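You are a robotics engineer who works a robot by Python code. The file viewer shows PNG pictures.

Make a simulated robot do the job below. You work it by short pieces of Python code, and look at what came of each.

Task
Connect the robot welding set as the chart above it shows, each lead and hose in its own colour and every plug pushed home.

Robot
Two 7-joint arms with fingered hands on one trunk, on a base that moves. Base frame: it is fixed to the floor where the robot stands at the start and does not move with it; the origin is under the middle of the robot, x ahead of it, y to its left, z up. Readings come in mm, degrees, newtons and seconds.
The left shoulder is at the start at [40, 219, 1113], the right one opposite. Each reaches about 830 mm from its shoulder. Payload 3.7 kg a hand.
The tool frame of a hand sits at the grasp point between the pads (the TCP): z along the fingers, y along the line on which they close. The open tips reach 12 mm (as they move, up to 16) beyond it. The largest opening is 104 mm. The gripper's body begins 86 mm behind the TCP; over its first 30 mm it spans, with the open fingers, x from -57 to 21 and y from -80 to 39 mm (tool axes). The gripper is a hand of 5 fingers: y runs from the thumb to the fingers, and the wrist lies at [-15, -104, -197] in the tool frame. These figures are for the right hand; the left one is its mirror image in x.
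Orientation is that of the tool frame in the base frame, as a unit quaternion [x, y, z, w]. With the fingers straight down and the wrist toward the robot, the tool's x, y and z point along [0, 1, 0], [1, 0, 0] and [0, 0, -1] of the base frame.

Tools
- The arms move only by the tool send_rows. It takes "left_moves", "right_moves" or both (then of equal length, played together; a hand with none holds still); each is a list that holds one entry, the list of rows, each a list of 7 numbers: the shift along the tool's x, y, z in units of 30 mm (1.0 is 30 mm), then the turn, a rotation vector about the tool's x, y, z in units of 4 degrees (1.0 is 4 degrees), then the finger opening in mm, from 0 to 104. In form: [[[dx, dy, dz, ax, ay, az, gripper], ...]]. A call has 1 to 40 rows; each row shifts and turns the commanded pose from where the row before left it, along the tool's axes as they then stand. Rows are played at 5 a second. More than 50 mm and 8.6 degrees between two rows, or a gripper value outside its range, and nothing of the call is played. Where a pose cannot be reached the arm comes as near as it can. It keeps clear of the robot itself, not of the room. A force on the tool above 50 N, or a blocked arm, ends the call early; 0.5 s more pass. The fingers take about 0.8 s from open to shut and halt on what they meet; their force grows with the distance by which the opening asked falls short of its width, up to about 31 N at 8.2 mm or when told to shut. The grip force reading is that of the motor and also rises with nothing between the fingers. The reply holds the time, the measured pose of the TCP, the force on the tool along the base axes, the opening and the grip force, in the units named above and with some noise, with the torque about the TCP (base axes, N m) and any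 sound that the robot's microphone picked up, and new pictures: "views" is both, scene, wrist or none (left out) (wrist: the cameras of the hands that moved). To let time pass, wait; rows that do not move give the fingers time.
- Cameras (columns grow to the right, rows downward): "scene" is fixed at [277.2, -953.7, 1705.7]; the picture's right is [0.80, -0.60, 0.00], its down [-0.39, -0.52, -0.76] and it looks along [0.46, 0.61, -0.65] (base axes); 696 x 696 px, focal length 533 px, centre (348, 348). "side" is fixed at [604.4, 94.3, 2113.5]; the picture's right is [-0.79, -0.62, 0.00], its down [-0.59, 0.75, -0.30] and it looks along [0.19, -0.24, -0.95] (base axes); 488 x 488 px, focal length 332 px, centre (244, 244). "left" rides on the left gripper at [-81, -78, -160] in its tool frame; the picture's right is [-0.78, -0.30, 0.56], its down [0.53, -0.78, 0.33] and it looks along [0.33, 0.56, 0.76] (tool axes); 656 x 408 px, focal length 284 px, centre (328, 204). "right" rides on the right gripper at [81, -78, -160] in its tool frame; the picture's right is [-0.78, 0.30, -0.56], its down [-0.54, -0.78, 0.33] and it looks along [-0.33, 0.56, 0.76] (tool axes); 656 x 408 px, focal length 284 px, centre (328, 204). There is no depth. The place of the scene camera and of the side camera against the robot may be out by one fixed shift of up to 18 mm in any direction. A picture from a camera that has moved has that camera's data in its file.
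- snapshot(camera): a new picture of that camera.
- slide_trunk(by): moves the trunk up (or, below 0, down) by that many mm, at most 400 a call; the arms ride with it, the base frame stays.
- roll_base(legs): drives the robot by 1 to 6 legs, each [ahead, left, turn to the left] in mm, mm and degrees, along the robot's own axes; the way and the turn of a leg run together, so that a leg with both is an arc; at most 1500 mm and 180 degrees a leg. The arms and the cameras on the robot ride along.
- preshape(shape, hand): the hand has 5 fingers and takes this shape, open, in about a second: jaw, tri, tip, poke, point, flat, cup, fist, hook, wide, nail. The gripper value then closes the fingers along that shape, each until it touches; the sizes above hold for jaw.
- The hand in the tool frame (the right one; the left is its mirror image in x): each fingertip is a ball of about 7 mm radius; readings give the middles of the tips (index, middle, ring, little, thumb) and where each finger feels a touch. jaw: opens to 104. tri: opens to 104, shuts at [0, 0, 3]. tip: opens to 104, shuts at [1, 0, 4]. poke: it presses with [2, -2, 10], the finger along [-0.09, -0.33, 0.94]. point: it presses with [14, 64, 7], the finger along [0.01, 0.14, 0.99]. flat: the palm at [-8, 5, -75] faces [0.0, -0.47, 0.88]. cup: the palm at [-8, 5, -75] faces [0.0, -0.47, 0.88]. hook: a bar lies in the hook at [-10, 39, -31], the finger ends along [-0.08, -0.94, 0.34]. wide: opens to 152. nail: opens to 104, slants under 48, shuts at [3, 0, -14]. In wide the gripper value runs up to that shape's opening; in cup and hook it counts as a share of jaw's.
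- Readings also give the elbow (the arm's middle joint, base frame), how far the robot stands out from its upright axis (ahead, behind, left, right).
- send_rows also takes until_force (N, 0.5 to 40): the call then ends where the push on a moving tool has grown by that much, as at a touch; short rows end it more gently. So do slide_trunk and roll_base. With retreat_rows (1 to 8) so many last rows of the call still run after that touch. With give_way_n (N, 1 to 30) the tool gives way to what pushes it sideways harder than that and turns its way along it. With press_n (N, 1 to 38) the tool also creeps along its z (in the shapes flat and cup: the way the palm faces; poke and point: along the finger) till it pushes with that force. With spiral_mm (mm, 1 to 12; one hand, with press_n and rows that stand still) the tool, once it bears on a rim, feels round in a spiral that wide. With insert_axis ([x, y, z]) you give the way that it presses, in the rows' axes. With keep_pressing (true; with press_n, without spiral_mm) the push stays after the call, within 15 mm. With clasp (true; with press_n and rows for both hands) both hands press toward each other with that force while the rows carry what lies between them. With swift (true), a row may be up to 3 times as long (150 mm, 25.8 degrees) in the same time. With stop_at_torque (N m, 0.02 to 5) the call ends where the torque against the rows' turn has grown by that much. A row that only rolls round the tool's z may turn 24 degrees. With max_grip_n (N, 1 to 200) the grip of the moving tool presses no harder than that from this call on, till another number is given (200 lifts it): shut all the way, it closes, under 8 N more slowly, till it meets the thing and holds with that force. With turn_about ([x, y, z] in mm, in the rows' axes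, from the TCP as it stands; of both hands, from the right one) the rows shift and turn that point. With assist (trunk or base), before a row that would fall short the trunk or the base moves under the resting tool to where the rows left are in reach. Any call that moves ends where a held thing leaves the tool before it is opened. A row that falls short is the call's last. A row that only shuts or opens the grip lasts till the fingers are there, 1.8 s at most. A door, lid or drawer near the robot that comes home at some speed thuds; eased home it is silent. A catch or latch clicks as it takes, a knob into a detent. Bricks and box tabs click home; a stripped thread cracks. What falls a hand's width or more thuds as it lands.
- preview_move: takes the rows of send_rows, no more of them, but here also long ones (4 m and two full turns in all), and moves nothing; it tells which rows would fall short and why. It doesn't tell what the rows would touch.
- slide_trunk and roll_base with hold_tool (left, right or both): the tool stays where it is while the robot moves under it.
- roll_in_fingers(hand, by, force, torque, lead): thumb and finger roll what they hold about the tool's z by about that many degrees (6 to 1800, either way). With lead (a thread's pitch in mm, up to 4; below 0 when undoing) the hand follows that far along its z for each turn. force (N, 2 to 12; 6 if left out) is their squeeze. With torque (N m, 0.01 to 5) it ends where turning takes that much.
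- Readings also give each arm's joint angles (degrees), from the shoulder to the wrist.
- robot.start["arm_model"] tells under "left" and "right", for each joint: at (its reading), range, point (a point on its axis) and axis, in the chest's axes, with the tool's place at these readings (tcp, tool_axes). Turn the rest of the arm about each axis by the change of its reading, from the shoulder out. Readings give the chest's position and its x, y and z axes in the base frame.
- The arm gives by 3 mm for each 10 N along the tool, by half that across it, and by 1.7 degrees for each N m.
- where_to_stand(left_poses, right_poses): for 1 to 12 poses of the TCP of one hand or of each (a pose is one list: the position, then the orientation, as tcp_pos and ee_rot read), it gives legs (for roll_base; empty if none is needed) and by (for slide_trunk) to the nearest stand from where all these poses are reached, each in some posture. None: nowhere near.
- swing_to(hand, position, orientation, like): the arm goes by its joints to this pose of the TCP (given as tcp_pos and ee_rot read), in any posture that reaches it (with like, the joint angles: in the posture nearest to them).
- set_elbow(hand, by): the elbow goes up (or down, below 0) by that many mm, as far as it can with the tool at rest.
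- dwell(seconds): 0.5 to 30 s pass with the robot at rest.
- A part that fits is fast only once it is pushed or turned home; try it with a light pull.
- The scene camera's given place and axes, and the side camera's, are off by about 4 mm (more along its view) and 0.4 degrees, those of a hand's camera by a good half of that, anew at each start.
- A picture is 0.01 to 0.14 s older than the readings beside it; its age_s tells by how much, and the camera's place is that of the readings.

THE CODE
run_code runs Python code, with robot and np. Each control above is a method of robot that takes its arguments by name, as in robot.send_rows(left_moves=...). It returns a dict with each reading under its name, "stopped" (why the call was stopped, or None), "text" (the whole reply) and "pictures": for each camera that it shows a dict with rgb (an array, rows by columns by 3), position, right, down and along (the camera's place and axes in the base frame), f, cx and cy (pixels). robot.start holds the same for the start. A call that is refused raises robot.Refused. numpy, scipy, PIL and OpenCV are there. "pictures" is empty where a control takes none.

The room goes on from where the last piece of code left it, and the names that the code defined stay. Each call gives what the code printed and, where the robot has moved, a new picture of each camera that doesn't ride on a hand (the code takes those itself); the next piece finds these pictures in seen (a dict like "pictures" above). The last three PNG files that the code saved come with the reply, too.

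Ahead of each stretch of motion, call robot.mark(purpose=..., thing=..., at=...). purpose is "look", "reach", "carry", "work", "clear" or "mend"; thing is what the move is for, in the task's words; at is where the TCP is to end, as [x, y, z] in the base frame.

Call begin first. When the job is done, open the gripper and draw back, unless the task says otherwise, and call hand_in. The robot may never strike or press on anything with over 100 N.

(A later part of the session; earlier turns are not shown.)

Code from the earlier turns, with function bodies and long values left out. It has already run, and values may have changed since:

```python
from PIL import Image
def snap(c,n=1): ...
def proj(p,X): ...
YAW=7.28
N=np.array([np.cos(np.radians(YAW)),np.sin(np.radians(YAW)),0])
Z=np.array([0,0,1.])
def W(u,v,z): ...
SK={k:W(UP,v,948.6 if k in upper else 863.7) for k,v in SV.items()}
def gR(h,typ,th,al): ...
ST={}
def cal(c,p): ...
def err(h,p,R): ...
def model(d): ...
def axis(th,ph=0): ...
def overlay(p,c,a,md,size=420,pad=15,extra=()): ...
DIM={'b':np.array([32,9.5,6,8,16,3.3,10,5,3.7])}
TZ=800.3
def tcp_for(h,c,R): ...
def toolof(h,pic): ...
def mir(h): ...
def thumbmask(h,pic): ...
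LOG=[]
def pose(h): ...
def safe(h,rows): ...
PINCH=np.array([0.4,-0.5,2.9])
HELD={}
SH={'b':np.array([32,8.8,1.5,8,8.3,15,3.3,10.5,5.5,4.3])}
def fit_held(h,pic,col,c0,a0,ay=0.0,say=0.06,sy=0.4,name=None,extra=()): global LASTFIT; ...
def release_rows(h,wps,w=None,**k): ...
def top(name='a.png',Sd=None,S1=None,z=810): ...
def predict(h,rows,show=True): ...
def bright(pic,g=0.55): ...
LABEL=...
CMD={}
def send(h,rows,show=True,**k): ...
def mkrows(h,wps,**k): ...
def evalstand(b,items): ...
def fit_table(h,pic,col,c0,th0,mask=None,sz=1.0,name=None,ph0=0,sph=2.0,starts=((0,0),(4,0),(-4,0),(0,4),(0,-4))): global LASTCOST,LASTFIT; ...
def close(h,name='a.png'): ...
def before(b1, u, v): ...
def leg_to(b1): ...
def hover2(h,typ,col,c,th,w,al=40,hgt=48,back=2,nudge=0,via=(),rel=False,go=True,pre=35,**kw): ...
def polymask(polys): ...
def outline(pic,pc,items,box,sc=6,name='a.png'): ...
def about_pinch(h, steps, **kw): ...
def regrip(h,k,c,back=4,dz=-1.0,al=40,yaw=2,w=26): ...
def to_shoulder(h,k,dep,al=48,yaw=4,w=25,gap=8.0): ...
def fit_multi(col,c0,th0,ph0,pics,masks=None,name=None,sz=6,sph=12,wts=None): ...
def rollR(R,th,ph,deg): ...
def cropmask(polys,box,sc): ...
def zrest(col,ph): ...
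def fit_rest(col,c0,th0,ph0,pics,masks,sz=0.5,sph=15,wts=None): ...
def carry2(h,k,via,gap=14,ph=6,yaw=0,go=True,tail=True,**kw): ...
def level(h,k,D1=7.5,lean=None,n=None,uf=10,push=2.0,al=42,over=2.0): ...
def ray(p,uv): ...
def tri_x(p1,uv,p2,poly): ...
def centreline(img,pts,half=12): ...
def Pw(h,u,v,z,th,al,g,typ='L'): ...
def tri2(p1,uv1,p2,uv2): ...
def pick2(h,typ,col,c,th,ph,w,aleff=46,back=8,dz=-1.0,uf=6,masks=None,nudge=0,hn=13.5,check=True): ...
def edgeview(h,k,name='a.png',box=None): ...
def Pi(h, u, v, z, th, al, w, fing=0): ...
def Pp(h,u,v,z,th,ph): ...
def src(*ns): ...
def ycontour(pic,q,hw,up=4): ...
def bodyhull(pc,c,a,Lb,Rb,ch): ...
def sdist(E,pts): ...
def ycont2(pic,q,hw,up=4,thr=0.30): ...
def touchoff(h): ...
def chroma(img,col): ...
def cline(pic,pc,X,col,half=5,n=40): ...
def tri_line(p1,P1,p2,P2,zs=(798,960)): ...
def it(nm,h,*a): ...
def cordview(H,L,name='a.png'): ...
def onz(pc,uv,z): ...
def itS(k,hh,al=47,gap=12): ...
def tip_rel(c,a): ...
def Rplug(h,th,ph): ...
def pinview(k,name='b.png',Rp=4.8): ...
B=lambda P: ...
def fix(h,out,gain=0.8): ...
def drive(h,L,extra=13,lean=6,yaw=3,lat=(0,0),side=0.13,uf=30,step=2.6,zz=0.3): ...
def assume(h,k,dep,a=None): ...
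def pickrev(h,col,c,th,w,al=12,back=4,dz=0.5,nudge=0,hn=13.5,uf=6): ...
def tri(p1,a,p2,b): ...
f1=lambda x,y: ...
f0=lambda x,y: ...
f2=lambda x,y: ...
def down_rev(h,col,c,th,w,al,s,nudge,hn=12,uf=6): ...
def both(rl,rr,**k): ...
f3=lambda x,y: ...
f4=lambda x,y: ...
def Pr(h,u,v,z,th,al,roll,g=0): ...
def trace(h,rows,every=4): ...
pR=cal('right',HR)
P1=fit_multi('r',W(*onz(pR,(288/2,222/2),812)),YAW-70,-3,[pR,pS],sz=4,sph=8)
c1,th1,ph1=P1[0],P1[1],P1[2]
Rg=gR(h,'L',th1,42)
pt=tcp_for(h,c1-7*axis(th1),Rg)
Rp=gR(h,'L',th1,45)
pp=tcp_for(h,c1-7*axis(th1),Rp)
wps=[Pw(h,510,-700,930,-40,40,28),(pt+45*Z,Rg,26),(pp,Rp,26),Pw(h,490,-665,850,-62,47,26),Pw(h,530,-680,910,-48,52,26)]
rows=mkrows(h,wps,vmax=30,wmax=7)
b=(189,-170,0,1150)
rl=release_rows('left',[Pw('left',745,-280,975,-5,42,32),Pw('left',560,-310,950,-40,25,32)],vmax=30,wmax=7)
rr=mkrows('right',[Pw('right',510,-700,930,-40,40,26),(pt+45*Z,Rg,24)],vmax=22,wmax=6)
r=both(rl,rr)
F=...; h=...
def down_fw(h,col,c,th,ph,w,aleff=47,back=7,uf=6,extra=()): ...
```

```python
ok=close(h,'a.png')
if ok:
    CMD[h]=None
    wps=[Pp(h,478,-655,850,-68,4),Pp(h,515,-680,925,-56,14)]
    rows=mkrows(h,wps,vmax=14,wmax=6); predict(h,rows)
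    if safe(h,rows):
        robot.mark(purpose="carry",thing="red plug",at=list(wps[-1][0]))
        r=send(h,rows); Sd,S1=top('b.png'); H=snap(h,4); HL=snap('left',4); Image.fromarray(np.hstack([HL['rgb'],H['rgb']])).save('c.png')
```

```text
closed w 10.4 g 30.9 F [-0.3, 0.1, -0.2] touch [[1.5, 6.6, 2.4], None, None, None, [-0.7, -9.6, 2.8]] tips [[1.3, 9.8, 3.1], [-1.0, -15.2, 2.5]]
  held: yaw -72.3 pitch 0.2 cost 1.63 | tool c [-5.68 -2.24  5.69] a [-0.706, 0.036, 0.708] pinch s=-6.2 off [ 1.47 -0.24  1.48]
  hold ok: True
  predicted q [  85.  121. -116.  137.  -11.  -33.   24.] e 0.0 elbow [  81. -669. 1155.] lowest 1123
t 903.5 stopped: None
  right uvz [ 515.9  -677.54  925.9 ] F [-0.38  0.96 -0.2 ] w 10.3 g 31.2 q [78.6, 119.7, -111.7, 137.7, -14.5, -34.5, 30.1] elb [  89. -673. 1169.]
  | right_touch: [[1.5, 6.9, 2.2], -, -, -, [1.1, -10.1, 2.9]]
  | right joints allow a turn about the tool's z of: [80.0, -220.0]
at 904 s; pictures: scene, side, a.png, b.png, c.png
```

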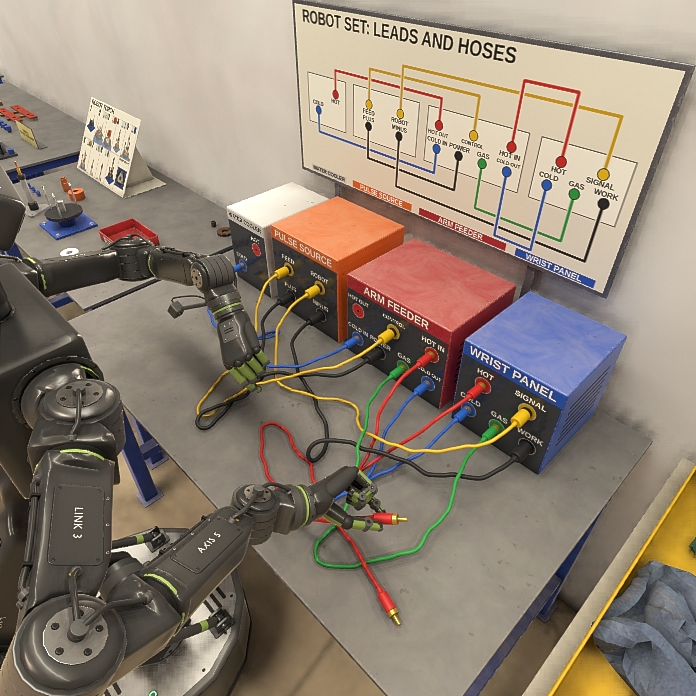

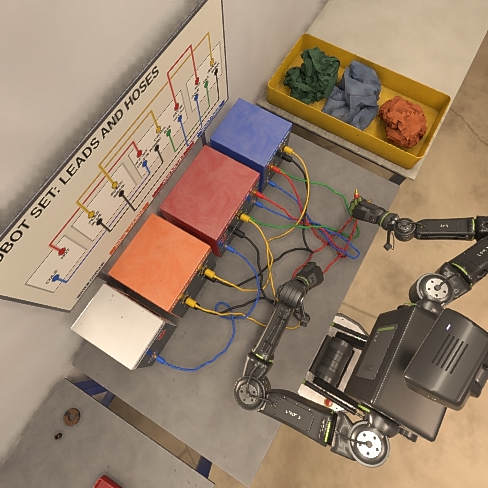

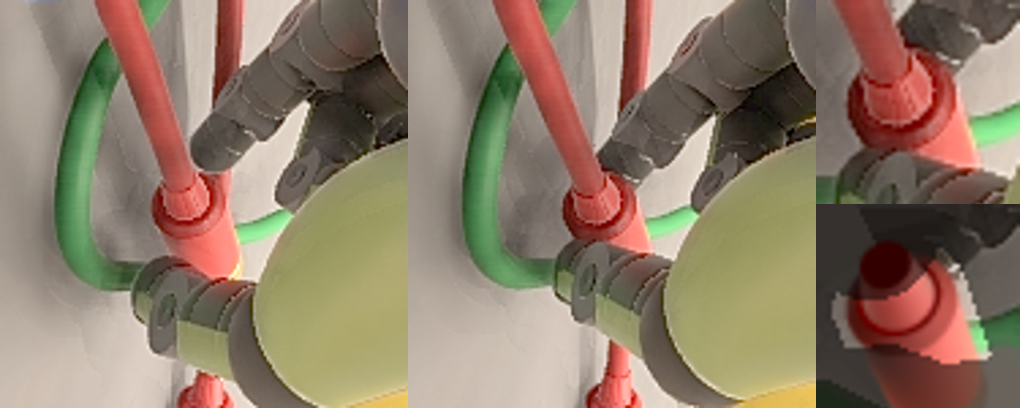

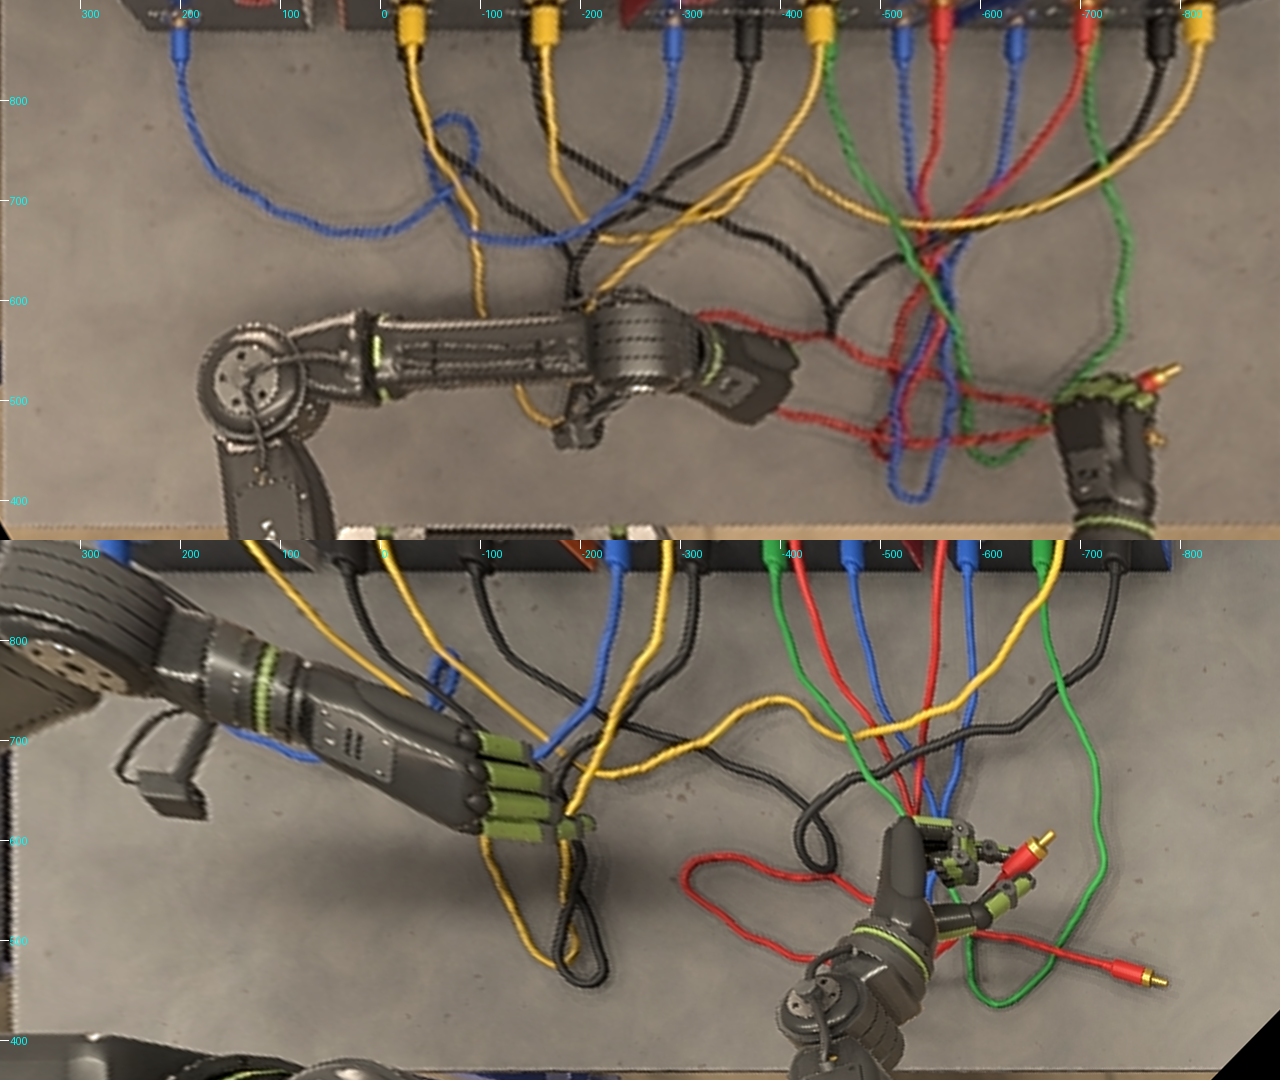

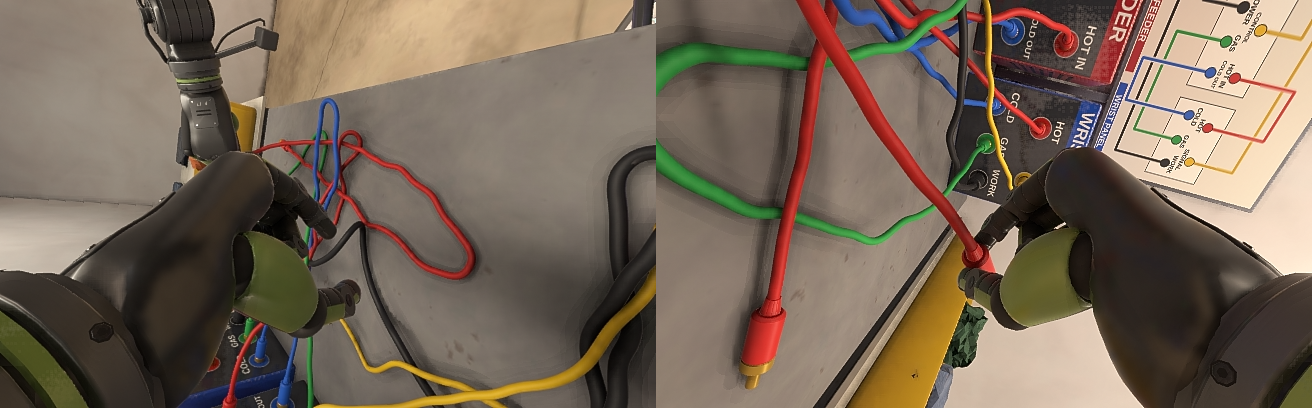

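```python
HL=snap('left',12); pL=cal('left',HL); Sd=snap('side',12); S1=snap('scene',12); pS=cal('side',Sd); pS1=cal('scene',S1)
bl=bright(HL); bl=bl['rgb'] if isinstance(bl,dict) else bl
Image.fromarray(bl).crop((270,90,490,290)).resize((1320,1200),Image.BICUBIC).save('a.png')
X=[W(u,v,808) for u,v in ((470,-490),(478,-440),(490,-390),(520,-335),(550,-305),(580,-318),(583,-360),(568,-420))]
c_scene=cline(S1,pS1,X[1:],'r',half=4,n=50)
pts=np.array([(356,148),(372,158),(400,170),(420,186),(440,210),(458,236),(470,258),(465,274),(440,272),(420,262),(400,243),(380,228)],float)
Lr=tri_line(pL,pts,pS1,c_scene,zs=(795,870)); print(Lr.round(1))
print('curl',tri(pL,(351,140),pS,proj(pS,W(458,-502,809))))
```

```text
[[ 467.2 -460.7  839.7    0. ]
 [ 478.5 -420.2  844.6    0. ]
 [ 486.1 -417.5  797.6    0. ]
 [ 501.4 -378.7  801.3    0. ]
 [ 522.4 -343.7  804.9    0. ]
 [ 542.5 -315.6  808.4    0. ]
 [ 559.7 -301.   805.     0. ]
 [ 576.8 -303.2  803.     0. ]
 [ 584.6 -327.4  805.8    0. ]
 [ 580.2 -345.6  816.7    0. ]
 [ 559.9 -348.3  850.2    0. ]
 [ 559.8 -407.   823.     0. ]]
curl (array([ 456.9, -495.8,  824.3]), 5.5)
at 904 s; pictures: a.png
```

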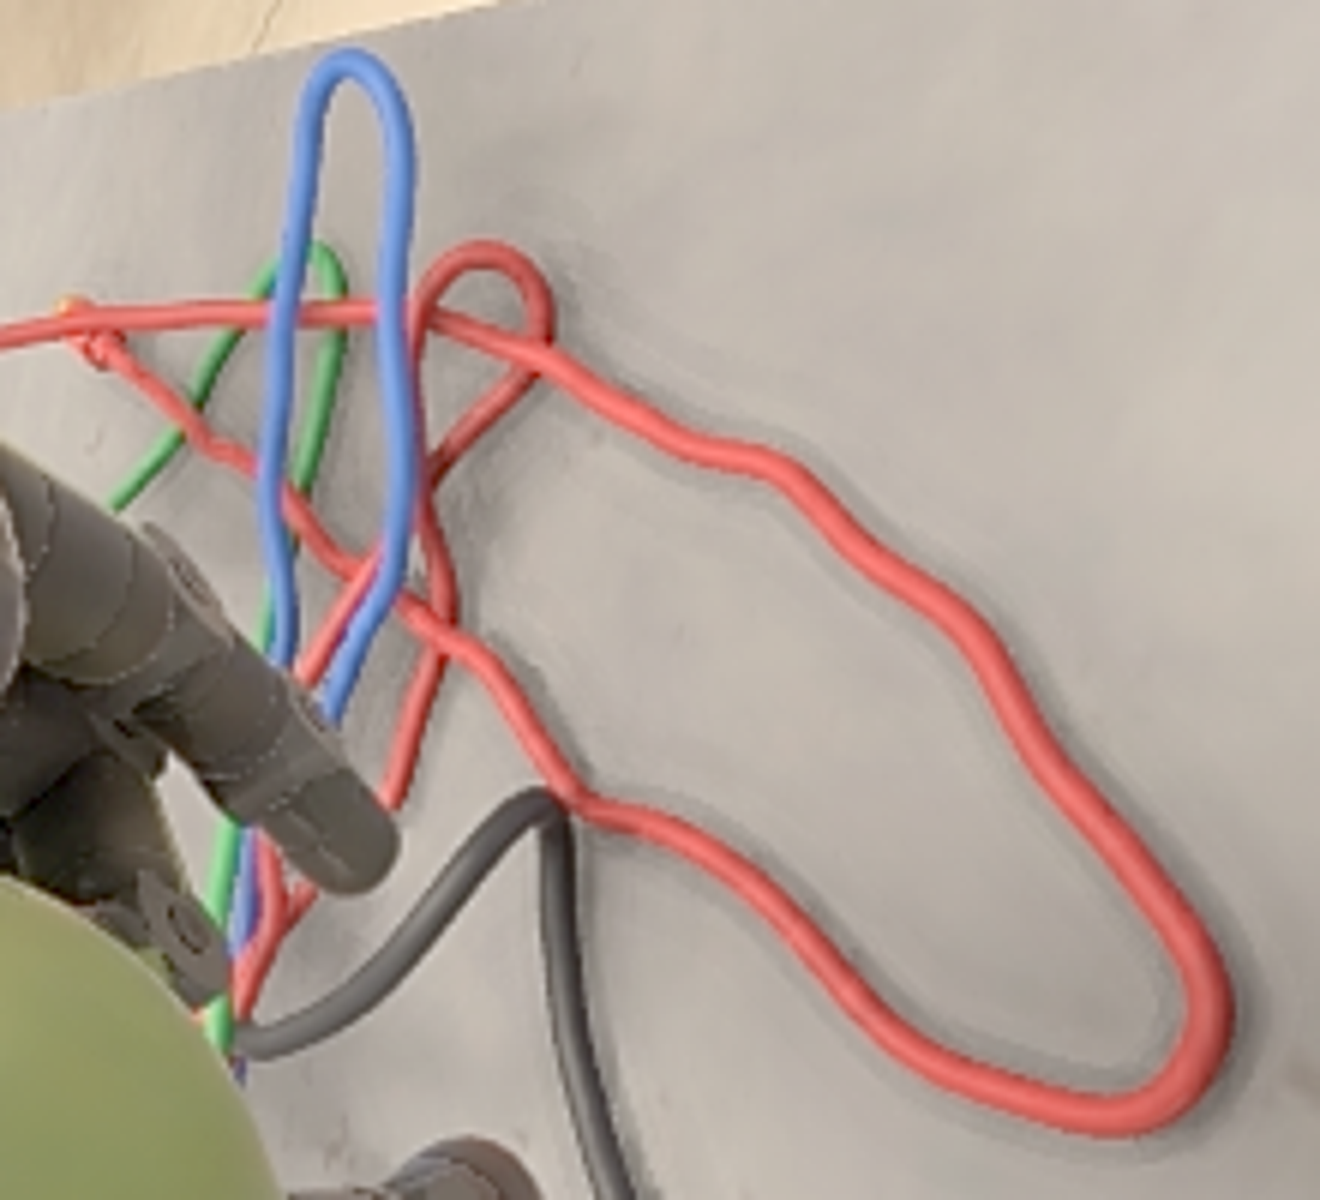

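```python
h='right'; k='HOTOUT'; d=HELD[h]; H=snap(h,4); p,R=toolof(h,H); o_=fit_held(h,H,'r',p+R@d['cT'],R@d['aT'])
CMD.clear()
wps=[Pp(h,555,-570,1005,-20,24),Pp(h,655,-390,1030,22,25)]
rr=mkrows(h,wps,vmax=20,wmax=7); trace(h,rr,4)
rl=mkrows('left',[Pw('left',540,-100,1010,-35,25,32),Pw('left',520,60,1010,-30,25,32)],vmax=35,wmax=7); predict('left',rl)
robot.mark(purpose="carry",thing="red plug to "+LABEL[k],at=list(SK[k]-28*N))
r=both(rl,rr)
if r:
    Sd,S1=top('b.png'); H=snap(h,4); HL=snap('left',4); p,R=toolof(h,H); o_=fit_held(h,H,'r',p+R@d['cT'],R@d['aT']); Image.fromarray(np.hstack([HL['rgb'],H['rgb'],LASTFIT])).save('c.png')
```

```text
held: yaw -58.9 pitch 16.3 cost 1.76 | tool c [-5.88 -2.7   6.55] a [-0.733, -0.017, 0.68] pinch s=-7.1 off [ 1.3  -0.02  1.4 ]
    3 [ 532. -632.  959.] [  79.  123. -108.  140.  -19.  -21.   27.] e0 [  76. -666. 1175.]
    7 [ 554. -571.  998.] [  79.  122. -101.  140.  -21.   -4.   25.] e0 [  80. -669. 1176.]
    11 [ 587. -506. 1015.] [ 77. 112. -93. 137. -22.   6.  26.] e0 [ 131. -691. 1172.]
    15 [ 624. -439. 1025.] [ 71.  98. -83. 129. -26.  15.  30.] e0 [ 207. -706. 1160.]
    19 [ 652. -389. 1032.] [ 72.  86. -79. 122. -30.  25.  34.] e0 [ 271. -704. 1141.]
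  predicted q [ 61.  82. -49. 125. 127. -73. -88.] e 0.0 elbow [ 285.  362. 1135.] lowest 1067
t 908.5 stopped: None
  left uvz [ 519.87   60.61 1011.6 ] F [-0.76 -0.41  0.2 ] w 34.5 g 0.0 q [59.7, 82.4, -47.4, 125.2, 127.3, -73.2, -88.2] elb [ 286.  360. 1129.]
  right uvz [ 648.49 -387.   1034.2 ] F [-0.65 -0.32 -0.3 ] w 10.3 g 31.3 q [69.4, 86.4, -75.8, 122.5, -31.1, 25.0, 35.7] elb [ 270. -703. 1142.]
  | right_touch: [[1.1, 7.4, 3.2], -, -, -, [0.7, -10.0, 3.3]]
  | left joints allow a turn about the tool's z of: [140.0, -60.0]
  | right joints allow a turn about the tool's z of: [10.0, -140.0]
  held: yaw 17.9 pitch 28.7 cost 1.57 | tool c [-6.41 -2.7   6.7 ] a [-0.75, -0.029, 0.661] pinch s=-8.1 off [1.1  0.67 1.28]
at 909 s; pictures: scene, side, b.png, c.png
```

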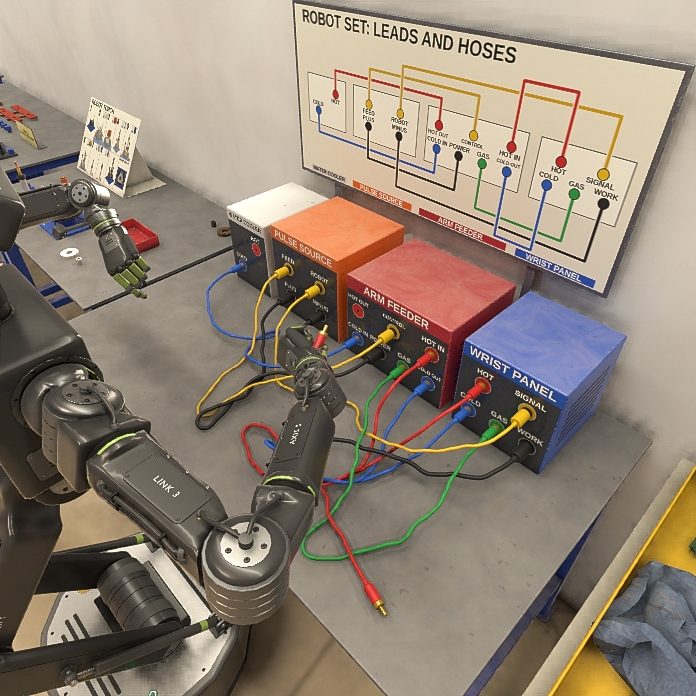

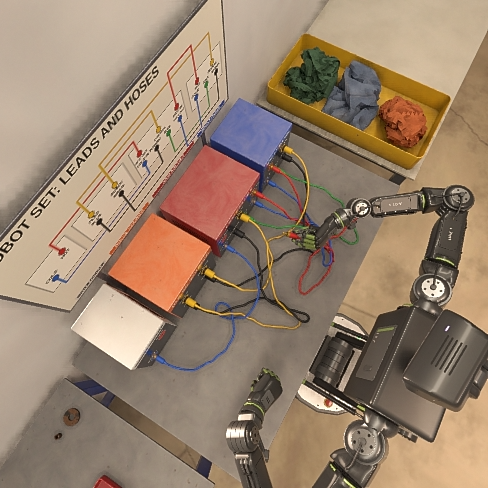

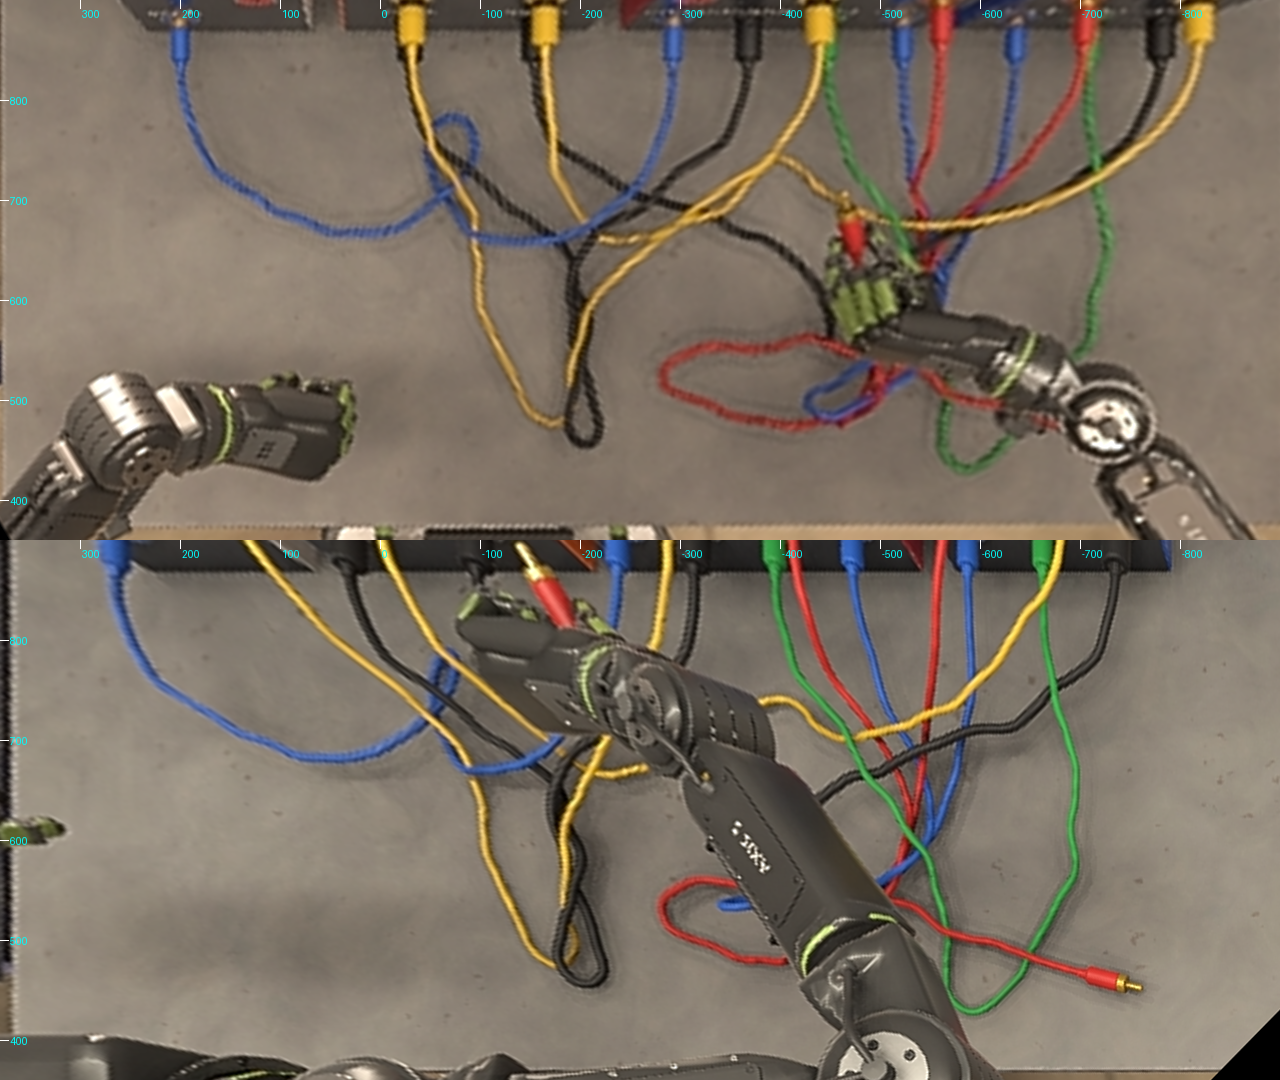

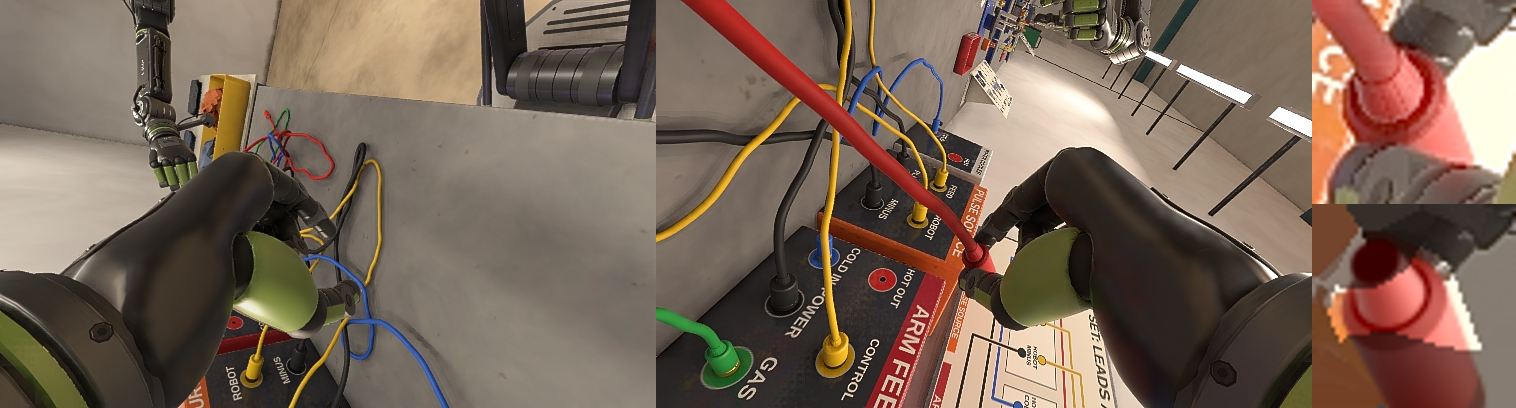

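```python
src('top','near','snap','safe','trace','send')
top('a.png')
```

```text
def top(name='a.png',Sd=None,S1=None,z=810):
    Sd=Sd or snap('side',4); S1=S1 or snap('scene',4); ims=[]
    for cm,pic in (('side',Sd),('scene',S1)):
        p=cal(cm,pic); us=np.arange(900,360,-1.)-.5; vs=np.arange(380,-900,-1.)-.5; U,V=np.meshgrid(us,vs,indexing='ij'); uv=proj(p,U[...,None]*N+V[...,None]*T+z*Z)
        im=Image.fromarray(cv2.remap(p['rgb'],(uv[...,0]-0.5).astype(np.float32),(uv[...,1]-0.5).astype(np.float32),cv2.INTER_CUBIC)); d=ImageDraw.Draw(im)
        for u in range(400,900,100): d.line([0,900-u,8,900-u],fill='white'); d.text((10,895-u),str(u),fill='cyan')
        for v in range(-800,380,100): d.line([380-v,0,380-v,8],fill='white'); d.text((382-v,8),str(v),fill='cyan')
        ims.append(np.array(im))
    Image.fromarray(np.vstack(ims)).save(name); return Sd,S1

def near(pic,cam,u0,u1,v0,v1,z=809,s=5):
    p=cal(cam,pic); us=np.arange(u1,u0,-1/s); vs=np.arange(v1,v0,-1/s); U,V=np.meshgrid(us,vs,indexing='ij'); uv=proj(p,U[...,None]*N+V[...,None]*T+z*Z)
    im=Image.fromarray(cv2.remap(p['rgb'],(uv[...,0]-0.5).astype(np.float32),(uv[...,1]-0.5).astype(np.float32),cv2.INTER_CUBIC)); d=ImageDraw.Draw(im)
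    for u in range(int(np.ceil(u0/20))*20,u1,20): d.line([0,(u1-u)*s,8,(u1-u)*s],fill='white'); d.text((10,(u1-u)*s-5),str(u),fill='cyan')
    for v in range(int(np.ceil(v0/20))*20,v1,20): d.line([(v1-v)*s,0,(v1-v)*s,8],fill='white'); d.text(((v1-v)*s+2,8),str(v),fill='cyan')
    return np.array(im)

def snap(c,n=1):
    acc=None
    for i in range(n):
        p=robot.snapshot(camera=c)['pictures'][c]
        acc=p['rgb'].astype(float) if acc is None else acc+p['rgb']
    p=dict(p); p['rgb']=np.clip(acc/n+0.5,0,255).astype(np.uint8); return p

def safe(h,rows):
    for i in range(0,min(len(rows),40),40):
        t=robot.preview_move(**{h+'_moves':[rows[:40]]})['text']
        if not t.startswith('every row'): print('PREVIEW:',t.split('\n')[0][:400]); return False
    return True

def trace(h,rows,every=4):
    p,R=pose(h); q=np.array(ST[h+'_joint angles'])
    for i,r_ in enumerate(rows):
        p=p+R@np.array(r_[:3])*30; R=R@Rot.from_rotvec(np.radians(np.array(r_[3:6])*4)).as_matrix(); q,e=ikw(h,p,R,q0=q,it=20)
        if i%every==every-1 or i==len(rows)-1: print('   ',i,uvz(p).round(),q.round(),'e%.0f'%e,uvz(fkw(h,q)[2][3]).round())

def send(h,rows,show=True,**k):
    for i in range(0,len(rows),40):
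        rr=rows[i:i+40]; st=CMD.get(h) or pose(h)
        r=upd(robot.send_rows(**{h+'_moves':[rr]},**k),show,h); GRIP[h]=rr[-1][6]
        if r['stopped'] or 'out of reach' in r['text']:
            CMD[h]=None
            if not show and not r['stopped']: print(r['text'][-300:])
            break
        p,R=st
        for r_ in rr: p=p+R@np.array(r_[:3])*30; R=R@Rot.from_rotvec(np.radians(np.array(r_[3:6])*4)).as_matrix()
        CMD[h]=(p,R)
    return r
at 909 s; pictures: a.png
```

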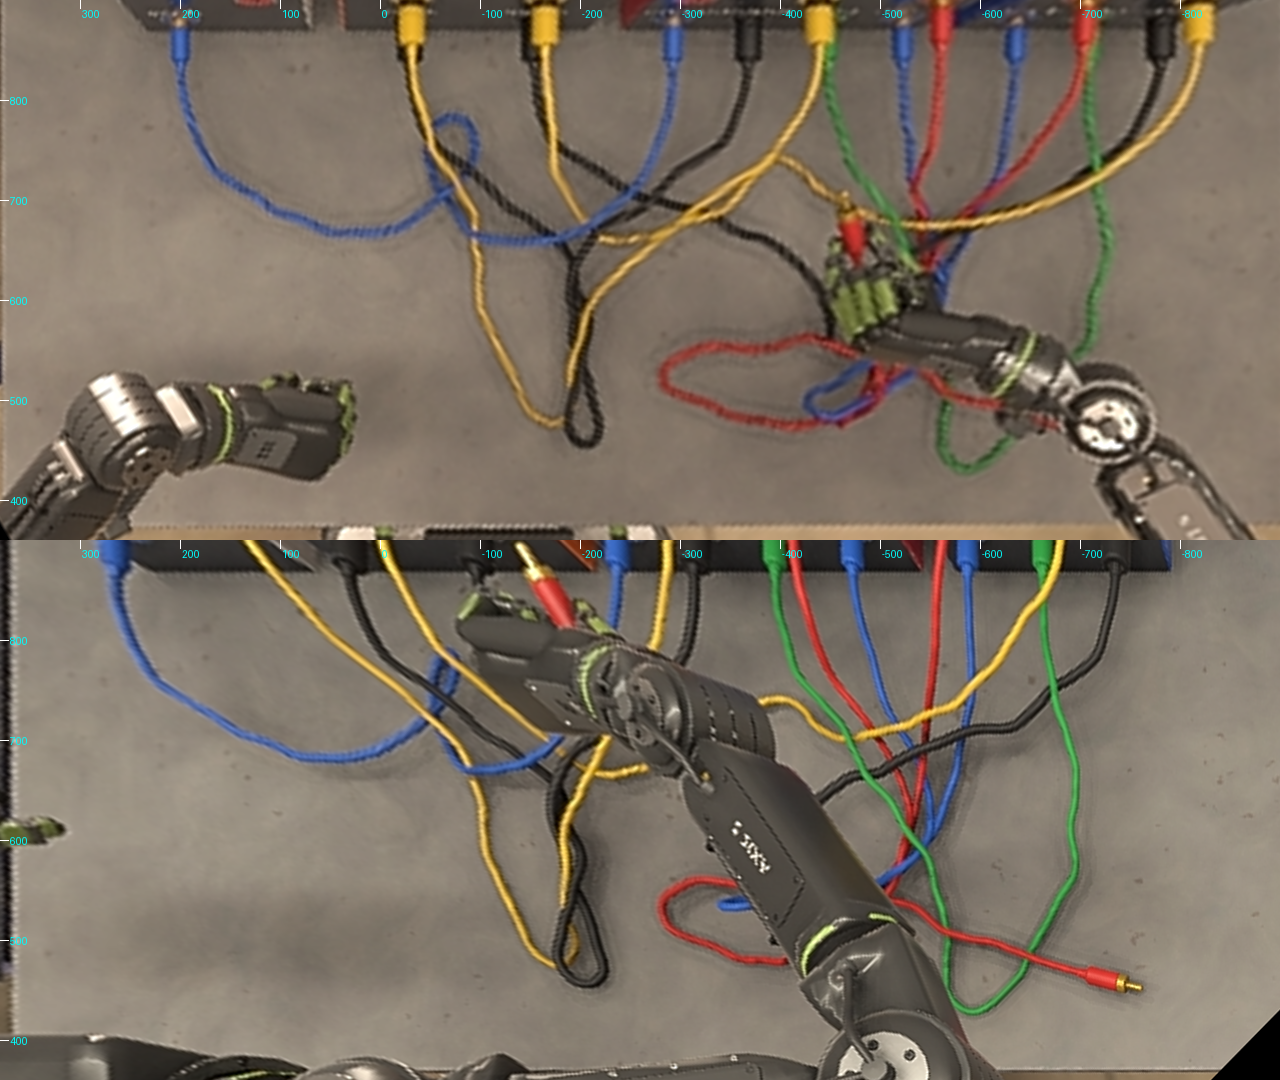

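```python
d=HELD['right']; d.update(cT=o_[2],aT=o_[3],cT0=o_[2])
CMD[h]=None
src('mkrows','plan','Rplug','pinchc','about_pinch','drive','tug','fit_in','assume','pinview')
rows=mkrows(h,[Pp(h,740,-215,1020,30,20)]) if False else None
print(ST['right_joint angles'])
```

```text
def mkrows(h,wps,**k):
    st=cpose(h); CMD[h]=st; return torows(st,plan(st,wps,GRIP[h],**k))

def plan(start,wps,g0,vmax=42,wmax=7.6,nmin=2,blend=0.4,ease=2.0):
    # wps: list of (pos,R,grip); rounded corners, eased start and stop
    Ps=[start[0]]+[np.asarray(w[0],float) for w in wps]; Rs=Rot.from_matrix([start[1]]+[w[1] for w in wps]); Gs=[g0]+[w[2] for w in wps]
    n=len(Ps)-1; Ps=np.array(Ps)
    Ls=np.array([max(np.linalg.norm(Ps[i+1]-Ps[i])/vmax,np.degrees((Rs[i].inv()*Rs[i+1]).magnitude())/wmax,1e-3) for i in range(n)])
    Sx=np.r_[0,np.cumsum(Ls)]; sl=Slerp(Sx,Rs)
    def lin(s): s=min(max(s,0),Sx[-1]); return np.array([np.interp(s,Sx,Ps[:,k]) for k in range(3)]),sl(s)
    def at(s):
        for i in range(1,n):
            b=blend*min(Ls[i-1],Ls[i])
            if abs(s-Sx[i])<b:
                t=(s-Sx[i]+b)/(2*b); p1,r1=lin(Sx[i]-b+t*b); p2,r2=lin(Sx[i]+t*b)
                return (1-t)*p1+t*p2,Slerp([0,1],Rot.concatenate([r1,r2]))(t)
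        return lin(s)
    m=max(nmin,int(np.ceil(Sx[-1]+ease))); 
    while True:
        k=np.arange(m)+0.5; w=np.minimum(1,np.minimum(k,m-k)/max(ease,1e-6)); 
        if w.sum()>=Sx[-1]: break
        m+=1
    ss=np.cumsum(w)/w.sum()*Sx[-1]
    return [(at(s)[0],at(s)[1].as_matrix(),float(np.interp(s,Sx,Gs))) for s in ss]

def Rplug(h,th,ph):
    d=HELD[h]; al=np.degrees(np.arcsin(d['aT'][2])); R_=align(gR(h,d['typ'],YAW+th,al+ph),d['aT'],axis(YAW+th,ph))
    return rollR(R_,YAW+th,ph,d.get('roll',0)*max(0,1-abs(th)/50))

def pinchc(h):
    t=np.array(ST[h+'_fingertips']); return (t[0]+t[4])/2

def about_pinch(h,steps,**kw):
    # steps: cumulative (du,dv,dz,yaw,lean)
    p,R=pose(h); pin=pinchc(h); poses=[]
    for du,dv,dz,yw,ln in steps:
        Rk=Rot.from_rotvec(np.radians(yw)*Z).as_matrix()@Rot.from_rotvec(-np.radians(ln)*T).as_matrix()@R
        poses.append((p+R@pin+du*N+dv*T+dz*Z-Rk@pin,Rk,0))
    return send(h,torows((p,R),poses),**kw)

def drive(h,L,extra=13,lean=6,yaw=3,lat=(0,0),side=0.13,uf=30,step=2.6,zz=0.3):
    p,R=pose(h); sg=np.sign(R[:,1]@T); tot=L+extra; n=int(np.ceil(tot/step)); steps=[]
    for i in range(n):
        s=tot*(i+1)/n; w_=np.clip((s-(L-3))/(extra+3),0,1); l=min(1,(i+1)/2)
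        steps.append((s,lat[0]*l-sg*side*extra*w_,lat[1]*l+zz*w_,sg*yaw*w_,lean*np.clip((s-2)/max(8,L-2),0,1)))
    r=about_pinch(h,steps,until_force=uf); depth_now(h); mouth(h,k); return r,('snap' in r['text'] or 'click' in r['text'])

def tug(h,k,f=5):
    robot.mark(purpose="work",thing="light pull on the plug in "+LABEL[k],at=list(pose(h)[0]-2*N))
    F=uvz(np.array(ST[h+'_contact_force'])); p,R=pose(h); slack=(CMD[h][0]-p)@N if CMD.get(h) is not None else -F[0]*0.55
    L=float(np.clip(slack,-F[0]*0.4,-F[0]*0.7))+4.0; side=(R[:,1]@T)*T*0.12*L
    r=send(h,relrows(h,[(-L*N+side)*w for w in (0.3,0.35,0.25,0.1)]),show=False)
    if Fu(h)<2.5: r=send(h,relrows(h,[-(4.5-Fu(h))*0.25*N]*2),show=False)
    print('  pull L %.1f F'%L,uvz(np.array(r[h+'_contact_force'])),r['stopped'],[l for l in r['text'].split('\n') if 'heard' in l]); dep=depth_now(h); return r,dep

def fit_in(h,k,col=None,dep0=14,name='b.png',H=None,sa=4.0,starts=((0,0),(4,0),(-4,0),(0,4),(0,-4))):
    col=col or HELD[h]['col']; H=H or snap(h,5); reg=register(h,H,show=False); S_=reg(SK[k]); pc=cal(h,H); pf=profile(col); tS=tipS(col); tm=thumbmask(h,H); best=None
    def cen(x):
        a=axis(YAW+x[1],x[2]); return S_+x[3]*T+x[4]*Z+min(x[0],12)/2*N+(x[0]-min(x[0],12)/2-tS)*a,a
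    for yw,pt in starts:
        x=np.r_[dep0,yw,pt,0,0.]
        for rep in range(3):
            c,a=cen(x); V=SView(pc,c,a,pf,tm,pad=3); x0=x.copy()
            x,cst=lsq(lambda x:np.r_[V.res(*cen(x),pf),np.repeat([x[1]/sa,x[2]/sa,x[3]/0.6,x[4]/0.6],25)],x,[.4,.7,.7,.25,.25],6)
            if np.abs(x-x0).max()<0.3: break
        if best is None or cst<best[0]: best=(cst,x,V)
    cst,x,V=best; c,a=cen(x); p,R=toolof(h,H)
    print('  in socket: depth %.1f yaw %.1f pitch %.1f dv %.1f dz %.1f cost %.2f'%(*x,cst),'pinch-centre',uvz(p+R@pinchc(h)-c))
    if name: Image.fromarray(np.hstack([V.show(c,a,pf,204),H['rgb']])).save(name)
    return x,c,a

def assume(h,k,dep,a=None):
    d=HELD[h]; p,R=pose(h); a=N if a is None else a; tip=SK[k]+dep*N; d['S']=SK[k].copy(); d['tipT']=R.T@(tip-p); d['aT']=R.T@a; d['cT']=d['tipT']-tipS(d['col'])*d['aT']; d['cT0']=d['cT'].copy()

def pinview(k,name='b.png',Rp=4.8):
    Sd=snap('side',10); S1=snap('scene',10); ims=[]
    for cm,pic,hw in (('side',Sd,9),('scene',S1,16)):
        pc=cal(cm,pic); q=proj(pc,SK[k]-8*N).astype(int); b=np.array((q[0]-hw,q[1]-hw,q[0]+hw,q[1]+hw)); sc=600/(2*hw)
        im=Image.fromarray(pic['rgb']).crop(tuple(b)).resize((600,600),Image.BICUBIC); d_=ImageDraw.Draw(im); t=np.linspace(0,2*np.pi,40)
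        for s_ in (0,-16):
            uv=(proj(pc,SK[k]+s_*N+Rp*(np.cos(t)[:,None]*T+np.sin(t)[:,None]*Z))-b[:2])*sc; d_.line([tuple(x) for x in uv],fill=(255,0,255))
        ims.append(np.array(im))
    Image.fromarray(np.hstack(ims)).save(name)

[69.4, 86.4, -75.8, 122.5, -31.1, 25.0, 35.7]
at 909 s; pictures: none, as the robot has not moved
```

```python
CMD[h]=None
wps=[Pp(h,745,-205,1025,30,22)]
rows=mkrows(h,wps,vmax=12,wmax=4)
print(len(rows)); trace(h,rows,4)
ok=safe(h,rows); print(ok)
if ok:
    robot.mark(purpose="carry",thing="red hose plug to HOT OUT",at=list(wps[-1][0]))
    r=send(h,rows,until_force=6)
    H=snap(h,2); Image.fromarray(H['rgb']).save('b.png'); top('a.png')
```

```text
20
    3 [ 663. -356. 1034.] [ 72.  80. -77. 121. -40.  25.  45.] e0 [ 302. -696. 1131.]
    7 [ 684. -316. 1032.] [ 78.  71. -81. 117. -49.  25.  56.] e0 [ 349. -680. 1126.]
    11 [ 705. -275. 1030.] [ 81.  62. -84. 112. -54.  25.  62.] e0 [ 394. -658. 1127.]
    15 [ 727. -235. 1028.] [ 84.  53. -86. 106. -56.  26.  64.] e0 [ 434. -629. 1129.]
    19 [ 742. -204. 1027.] [ 85.  47. -86. 100. -55.  28.  65.] e0 [ 461. -604. 1129.]
True
t 918.0 stopped: None
  right uvz [ 745.8  -205.26 1025.2 ] F [-1.11 -0.77 -0.7 ] w 9.0 g 30.9 q [84.7, 46.8, -87.2, 100.1, -54.5, 27.0, 63.7] elb [ 462. -606. 1134.]
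  | right_touch: [[0.1, 8.1, 2.7], -, -, -, [-2.0, -8.5, 2.1]]
  | right joints allow a turn about the tool's z of: [200.0, -210.0]
at 919 s; pictures: scene, side, b.png, a.png
```

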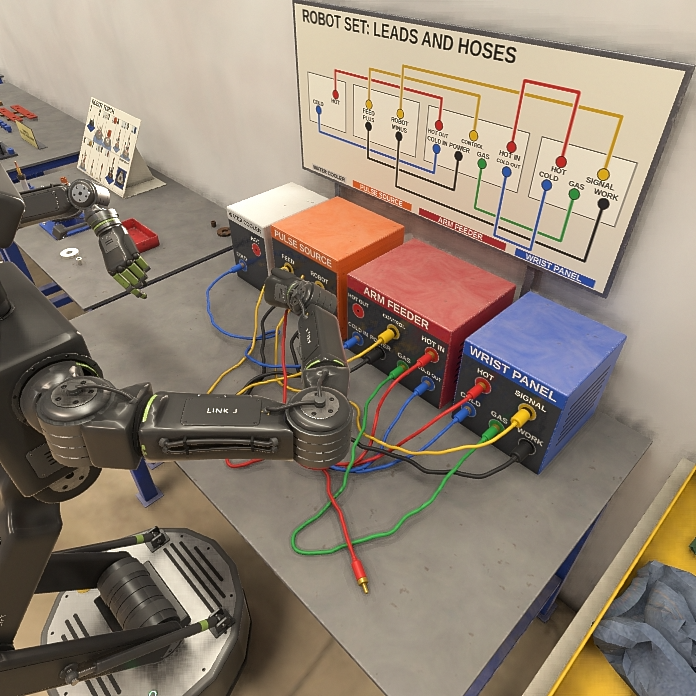

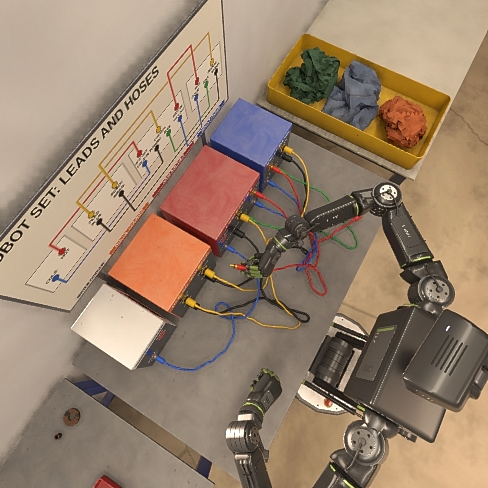

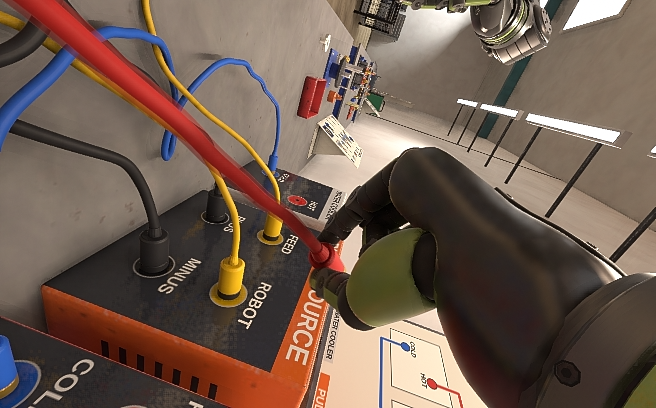

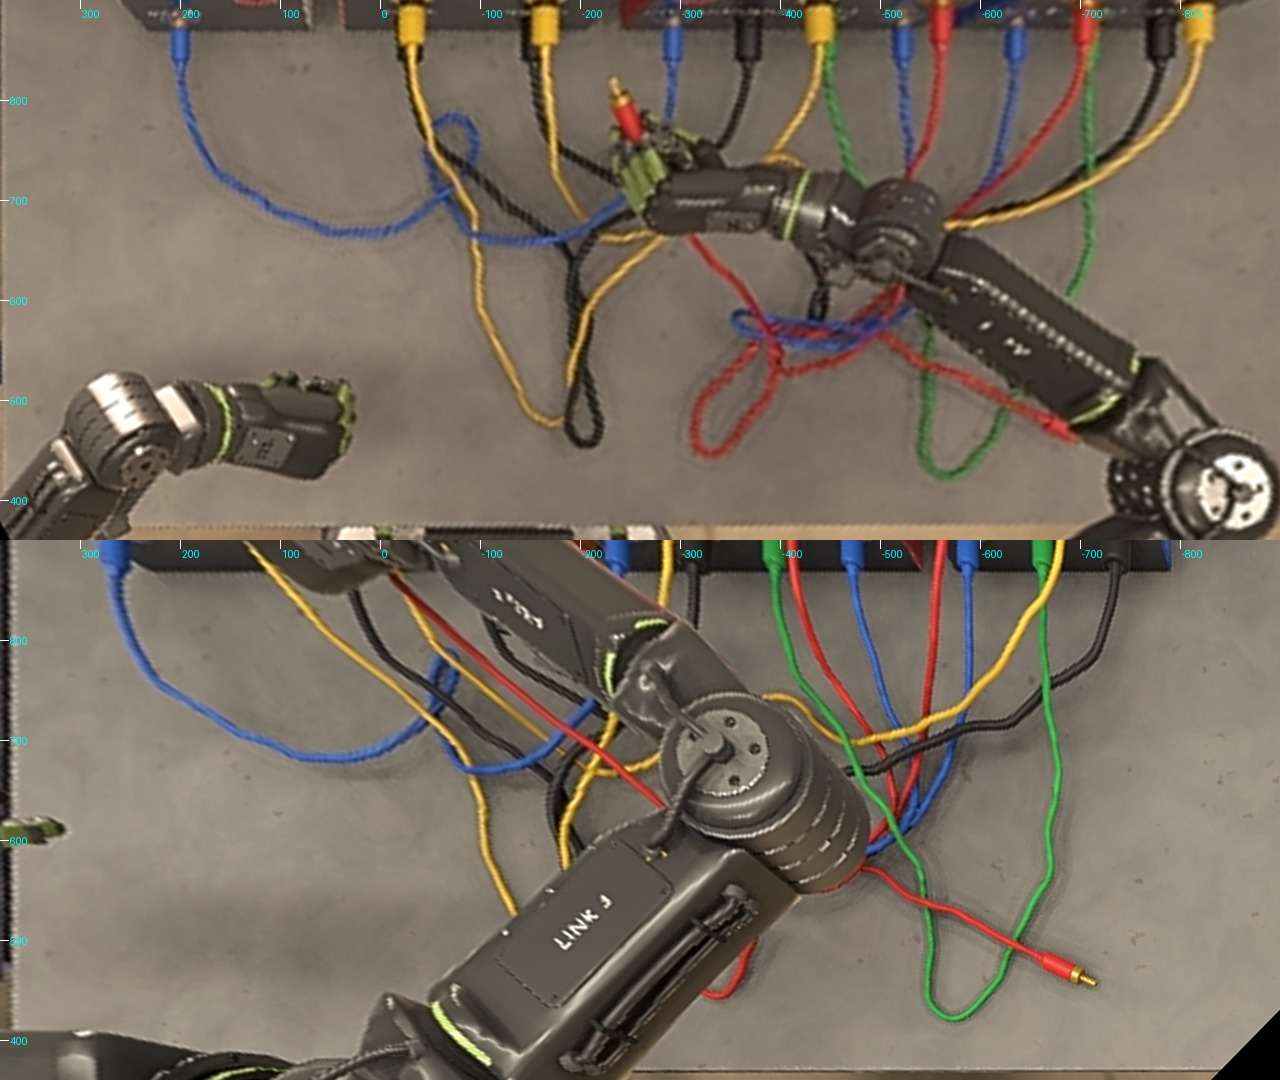

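```python
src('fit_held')
p,R=pose(h); d=HELD[h]
H=snap(h,3)
o_=fit_held(h,H,'r',p+R@d['cT'],R@d['aT']); print(o_)
print('heading',np.degrees(np.arctan2(o_[1][1],o_[1][0]))-YAW,'pitch',np.degrees(np.arcsin(o_[1][2])))
```

```text
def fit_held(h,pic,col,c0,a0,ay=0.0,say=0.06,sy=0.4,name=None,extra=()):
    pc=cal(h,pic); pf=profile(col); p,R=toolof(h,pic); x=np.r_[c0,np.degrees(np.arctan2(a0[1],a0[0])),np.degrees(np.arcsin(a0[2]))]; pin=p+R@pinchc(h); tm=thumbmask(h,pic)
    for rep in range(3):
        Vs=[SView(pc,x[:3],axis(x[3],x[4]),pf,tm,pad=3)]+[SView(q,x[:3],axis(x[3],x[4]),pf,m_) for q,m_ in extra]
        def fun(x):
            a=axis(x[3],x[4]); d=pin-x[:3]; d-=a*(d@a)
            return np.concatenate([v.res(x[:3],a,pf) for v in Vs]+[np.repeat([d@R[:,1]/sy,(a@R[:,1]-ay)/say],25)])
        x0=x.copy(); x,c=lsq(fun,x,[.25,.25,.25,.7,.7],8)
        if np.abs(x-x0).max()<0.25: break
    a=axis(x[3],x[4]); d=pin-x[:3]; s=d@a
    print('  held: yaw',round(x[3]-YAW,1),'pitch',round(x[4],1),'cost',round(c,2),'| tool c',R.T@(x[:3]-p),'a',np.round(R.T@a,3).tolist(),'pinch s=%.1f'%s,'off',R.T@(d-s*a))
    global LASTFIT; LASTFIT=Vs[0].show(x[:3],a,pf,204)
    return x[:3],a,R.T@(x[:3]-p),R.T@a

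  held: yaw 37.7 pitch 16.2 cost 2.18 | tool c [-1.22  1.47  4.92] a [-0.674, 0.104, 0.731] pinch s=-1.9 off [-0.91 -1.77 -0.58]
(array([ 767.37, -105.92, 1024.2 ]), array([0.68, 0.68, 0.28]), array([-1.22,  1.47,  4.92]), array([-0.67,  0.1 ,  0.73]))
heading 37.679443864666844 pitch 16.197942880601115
at 919 s; pictures: none, as the robot has not moved
```

```python
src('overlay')
Sd=snap('side',8); pc=cal('side',Sd)
ims=[LASTFIT]
ims.append(np.vstack([overlay(pc,o_[0],o_[1],model(DIM['r']),size=204,pad=16),overlay(pc,p+R@d['cT'],R@d['aT'],model(DIM['r']),size=204,pad=16)]))
im=Image.fromarray(np.hstack(ims)); im.resize((im.width*2,im.height*2),Image.BICUBIC).save('b.png')
```

```text
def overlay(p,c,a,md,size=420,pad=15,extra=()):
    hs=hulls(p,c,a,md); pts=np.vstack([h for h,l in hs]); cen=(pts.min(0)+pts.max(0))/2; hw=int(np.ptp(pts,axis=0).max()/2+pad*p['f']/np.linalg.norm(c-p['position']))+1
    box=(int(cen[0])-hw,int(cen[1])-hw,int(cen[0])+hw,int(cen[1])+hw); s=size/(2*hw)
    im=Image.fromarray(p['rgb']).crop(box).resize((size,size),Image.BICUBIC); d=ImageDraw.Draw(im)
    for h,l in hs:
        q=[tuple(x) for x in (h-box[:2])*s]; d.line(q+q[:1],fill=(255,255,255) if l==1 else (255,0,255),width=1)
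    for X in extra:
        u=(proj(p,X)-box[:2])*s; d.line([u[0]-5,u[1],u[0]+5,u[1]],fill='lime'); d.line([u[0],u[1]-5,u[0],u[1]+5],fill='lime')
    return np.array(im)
at 919 s; pictures: b.png
```

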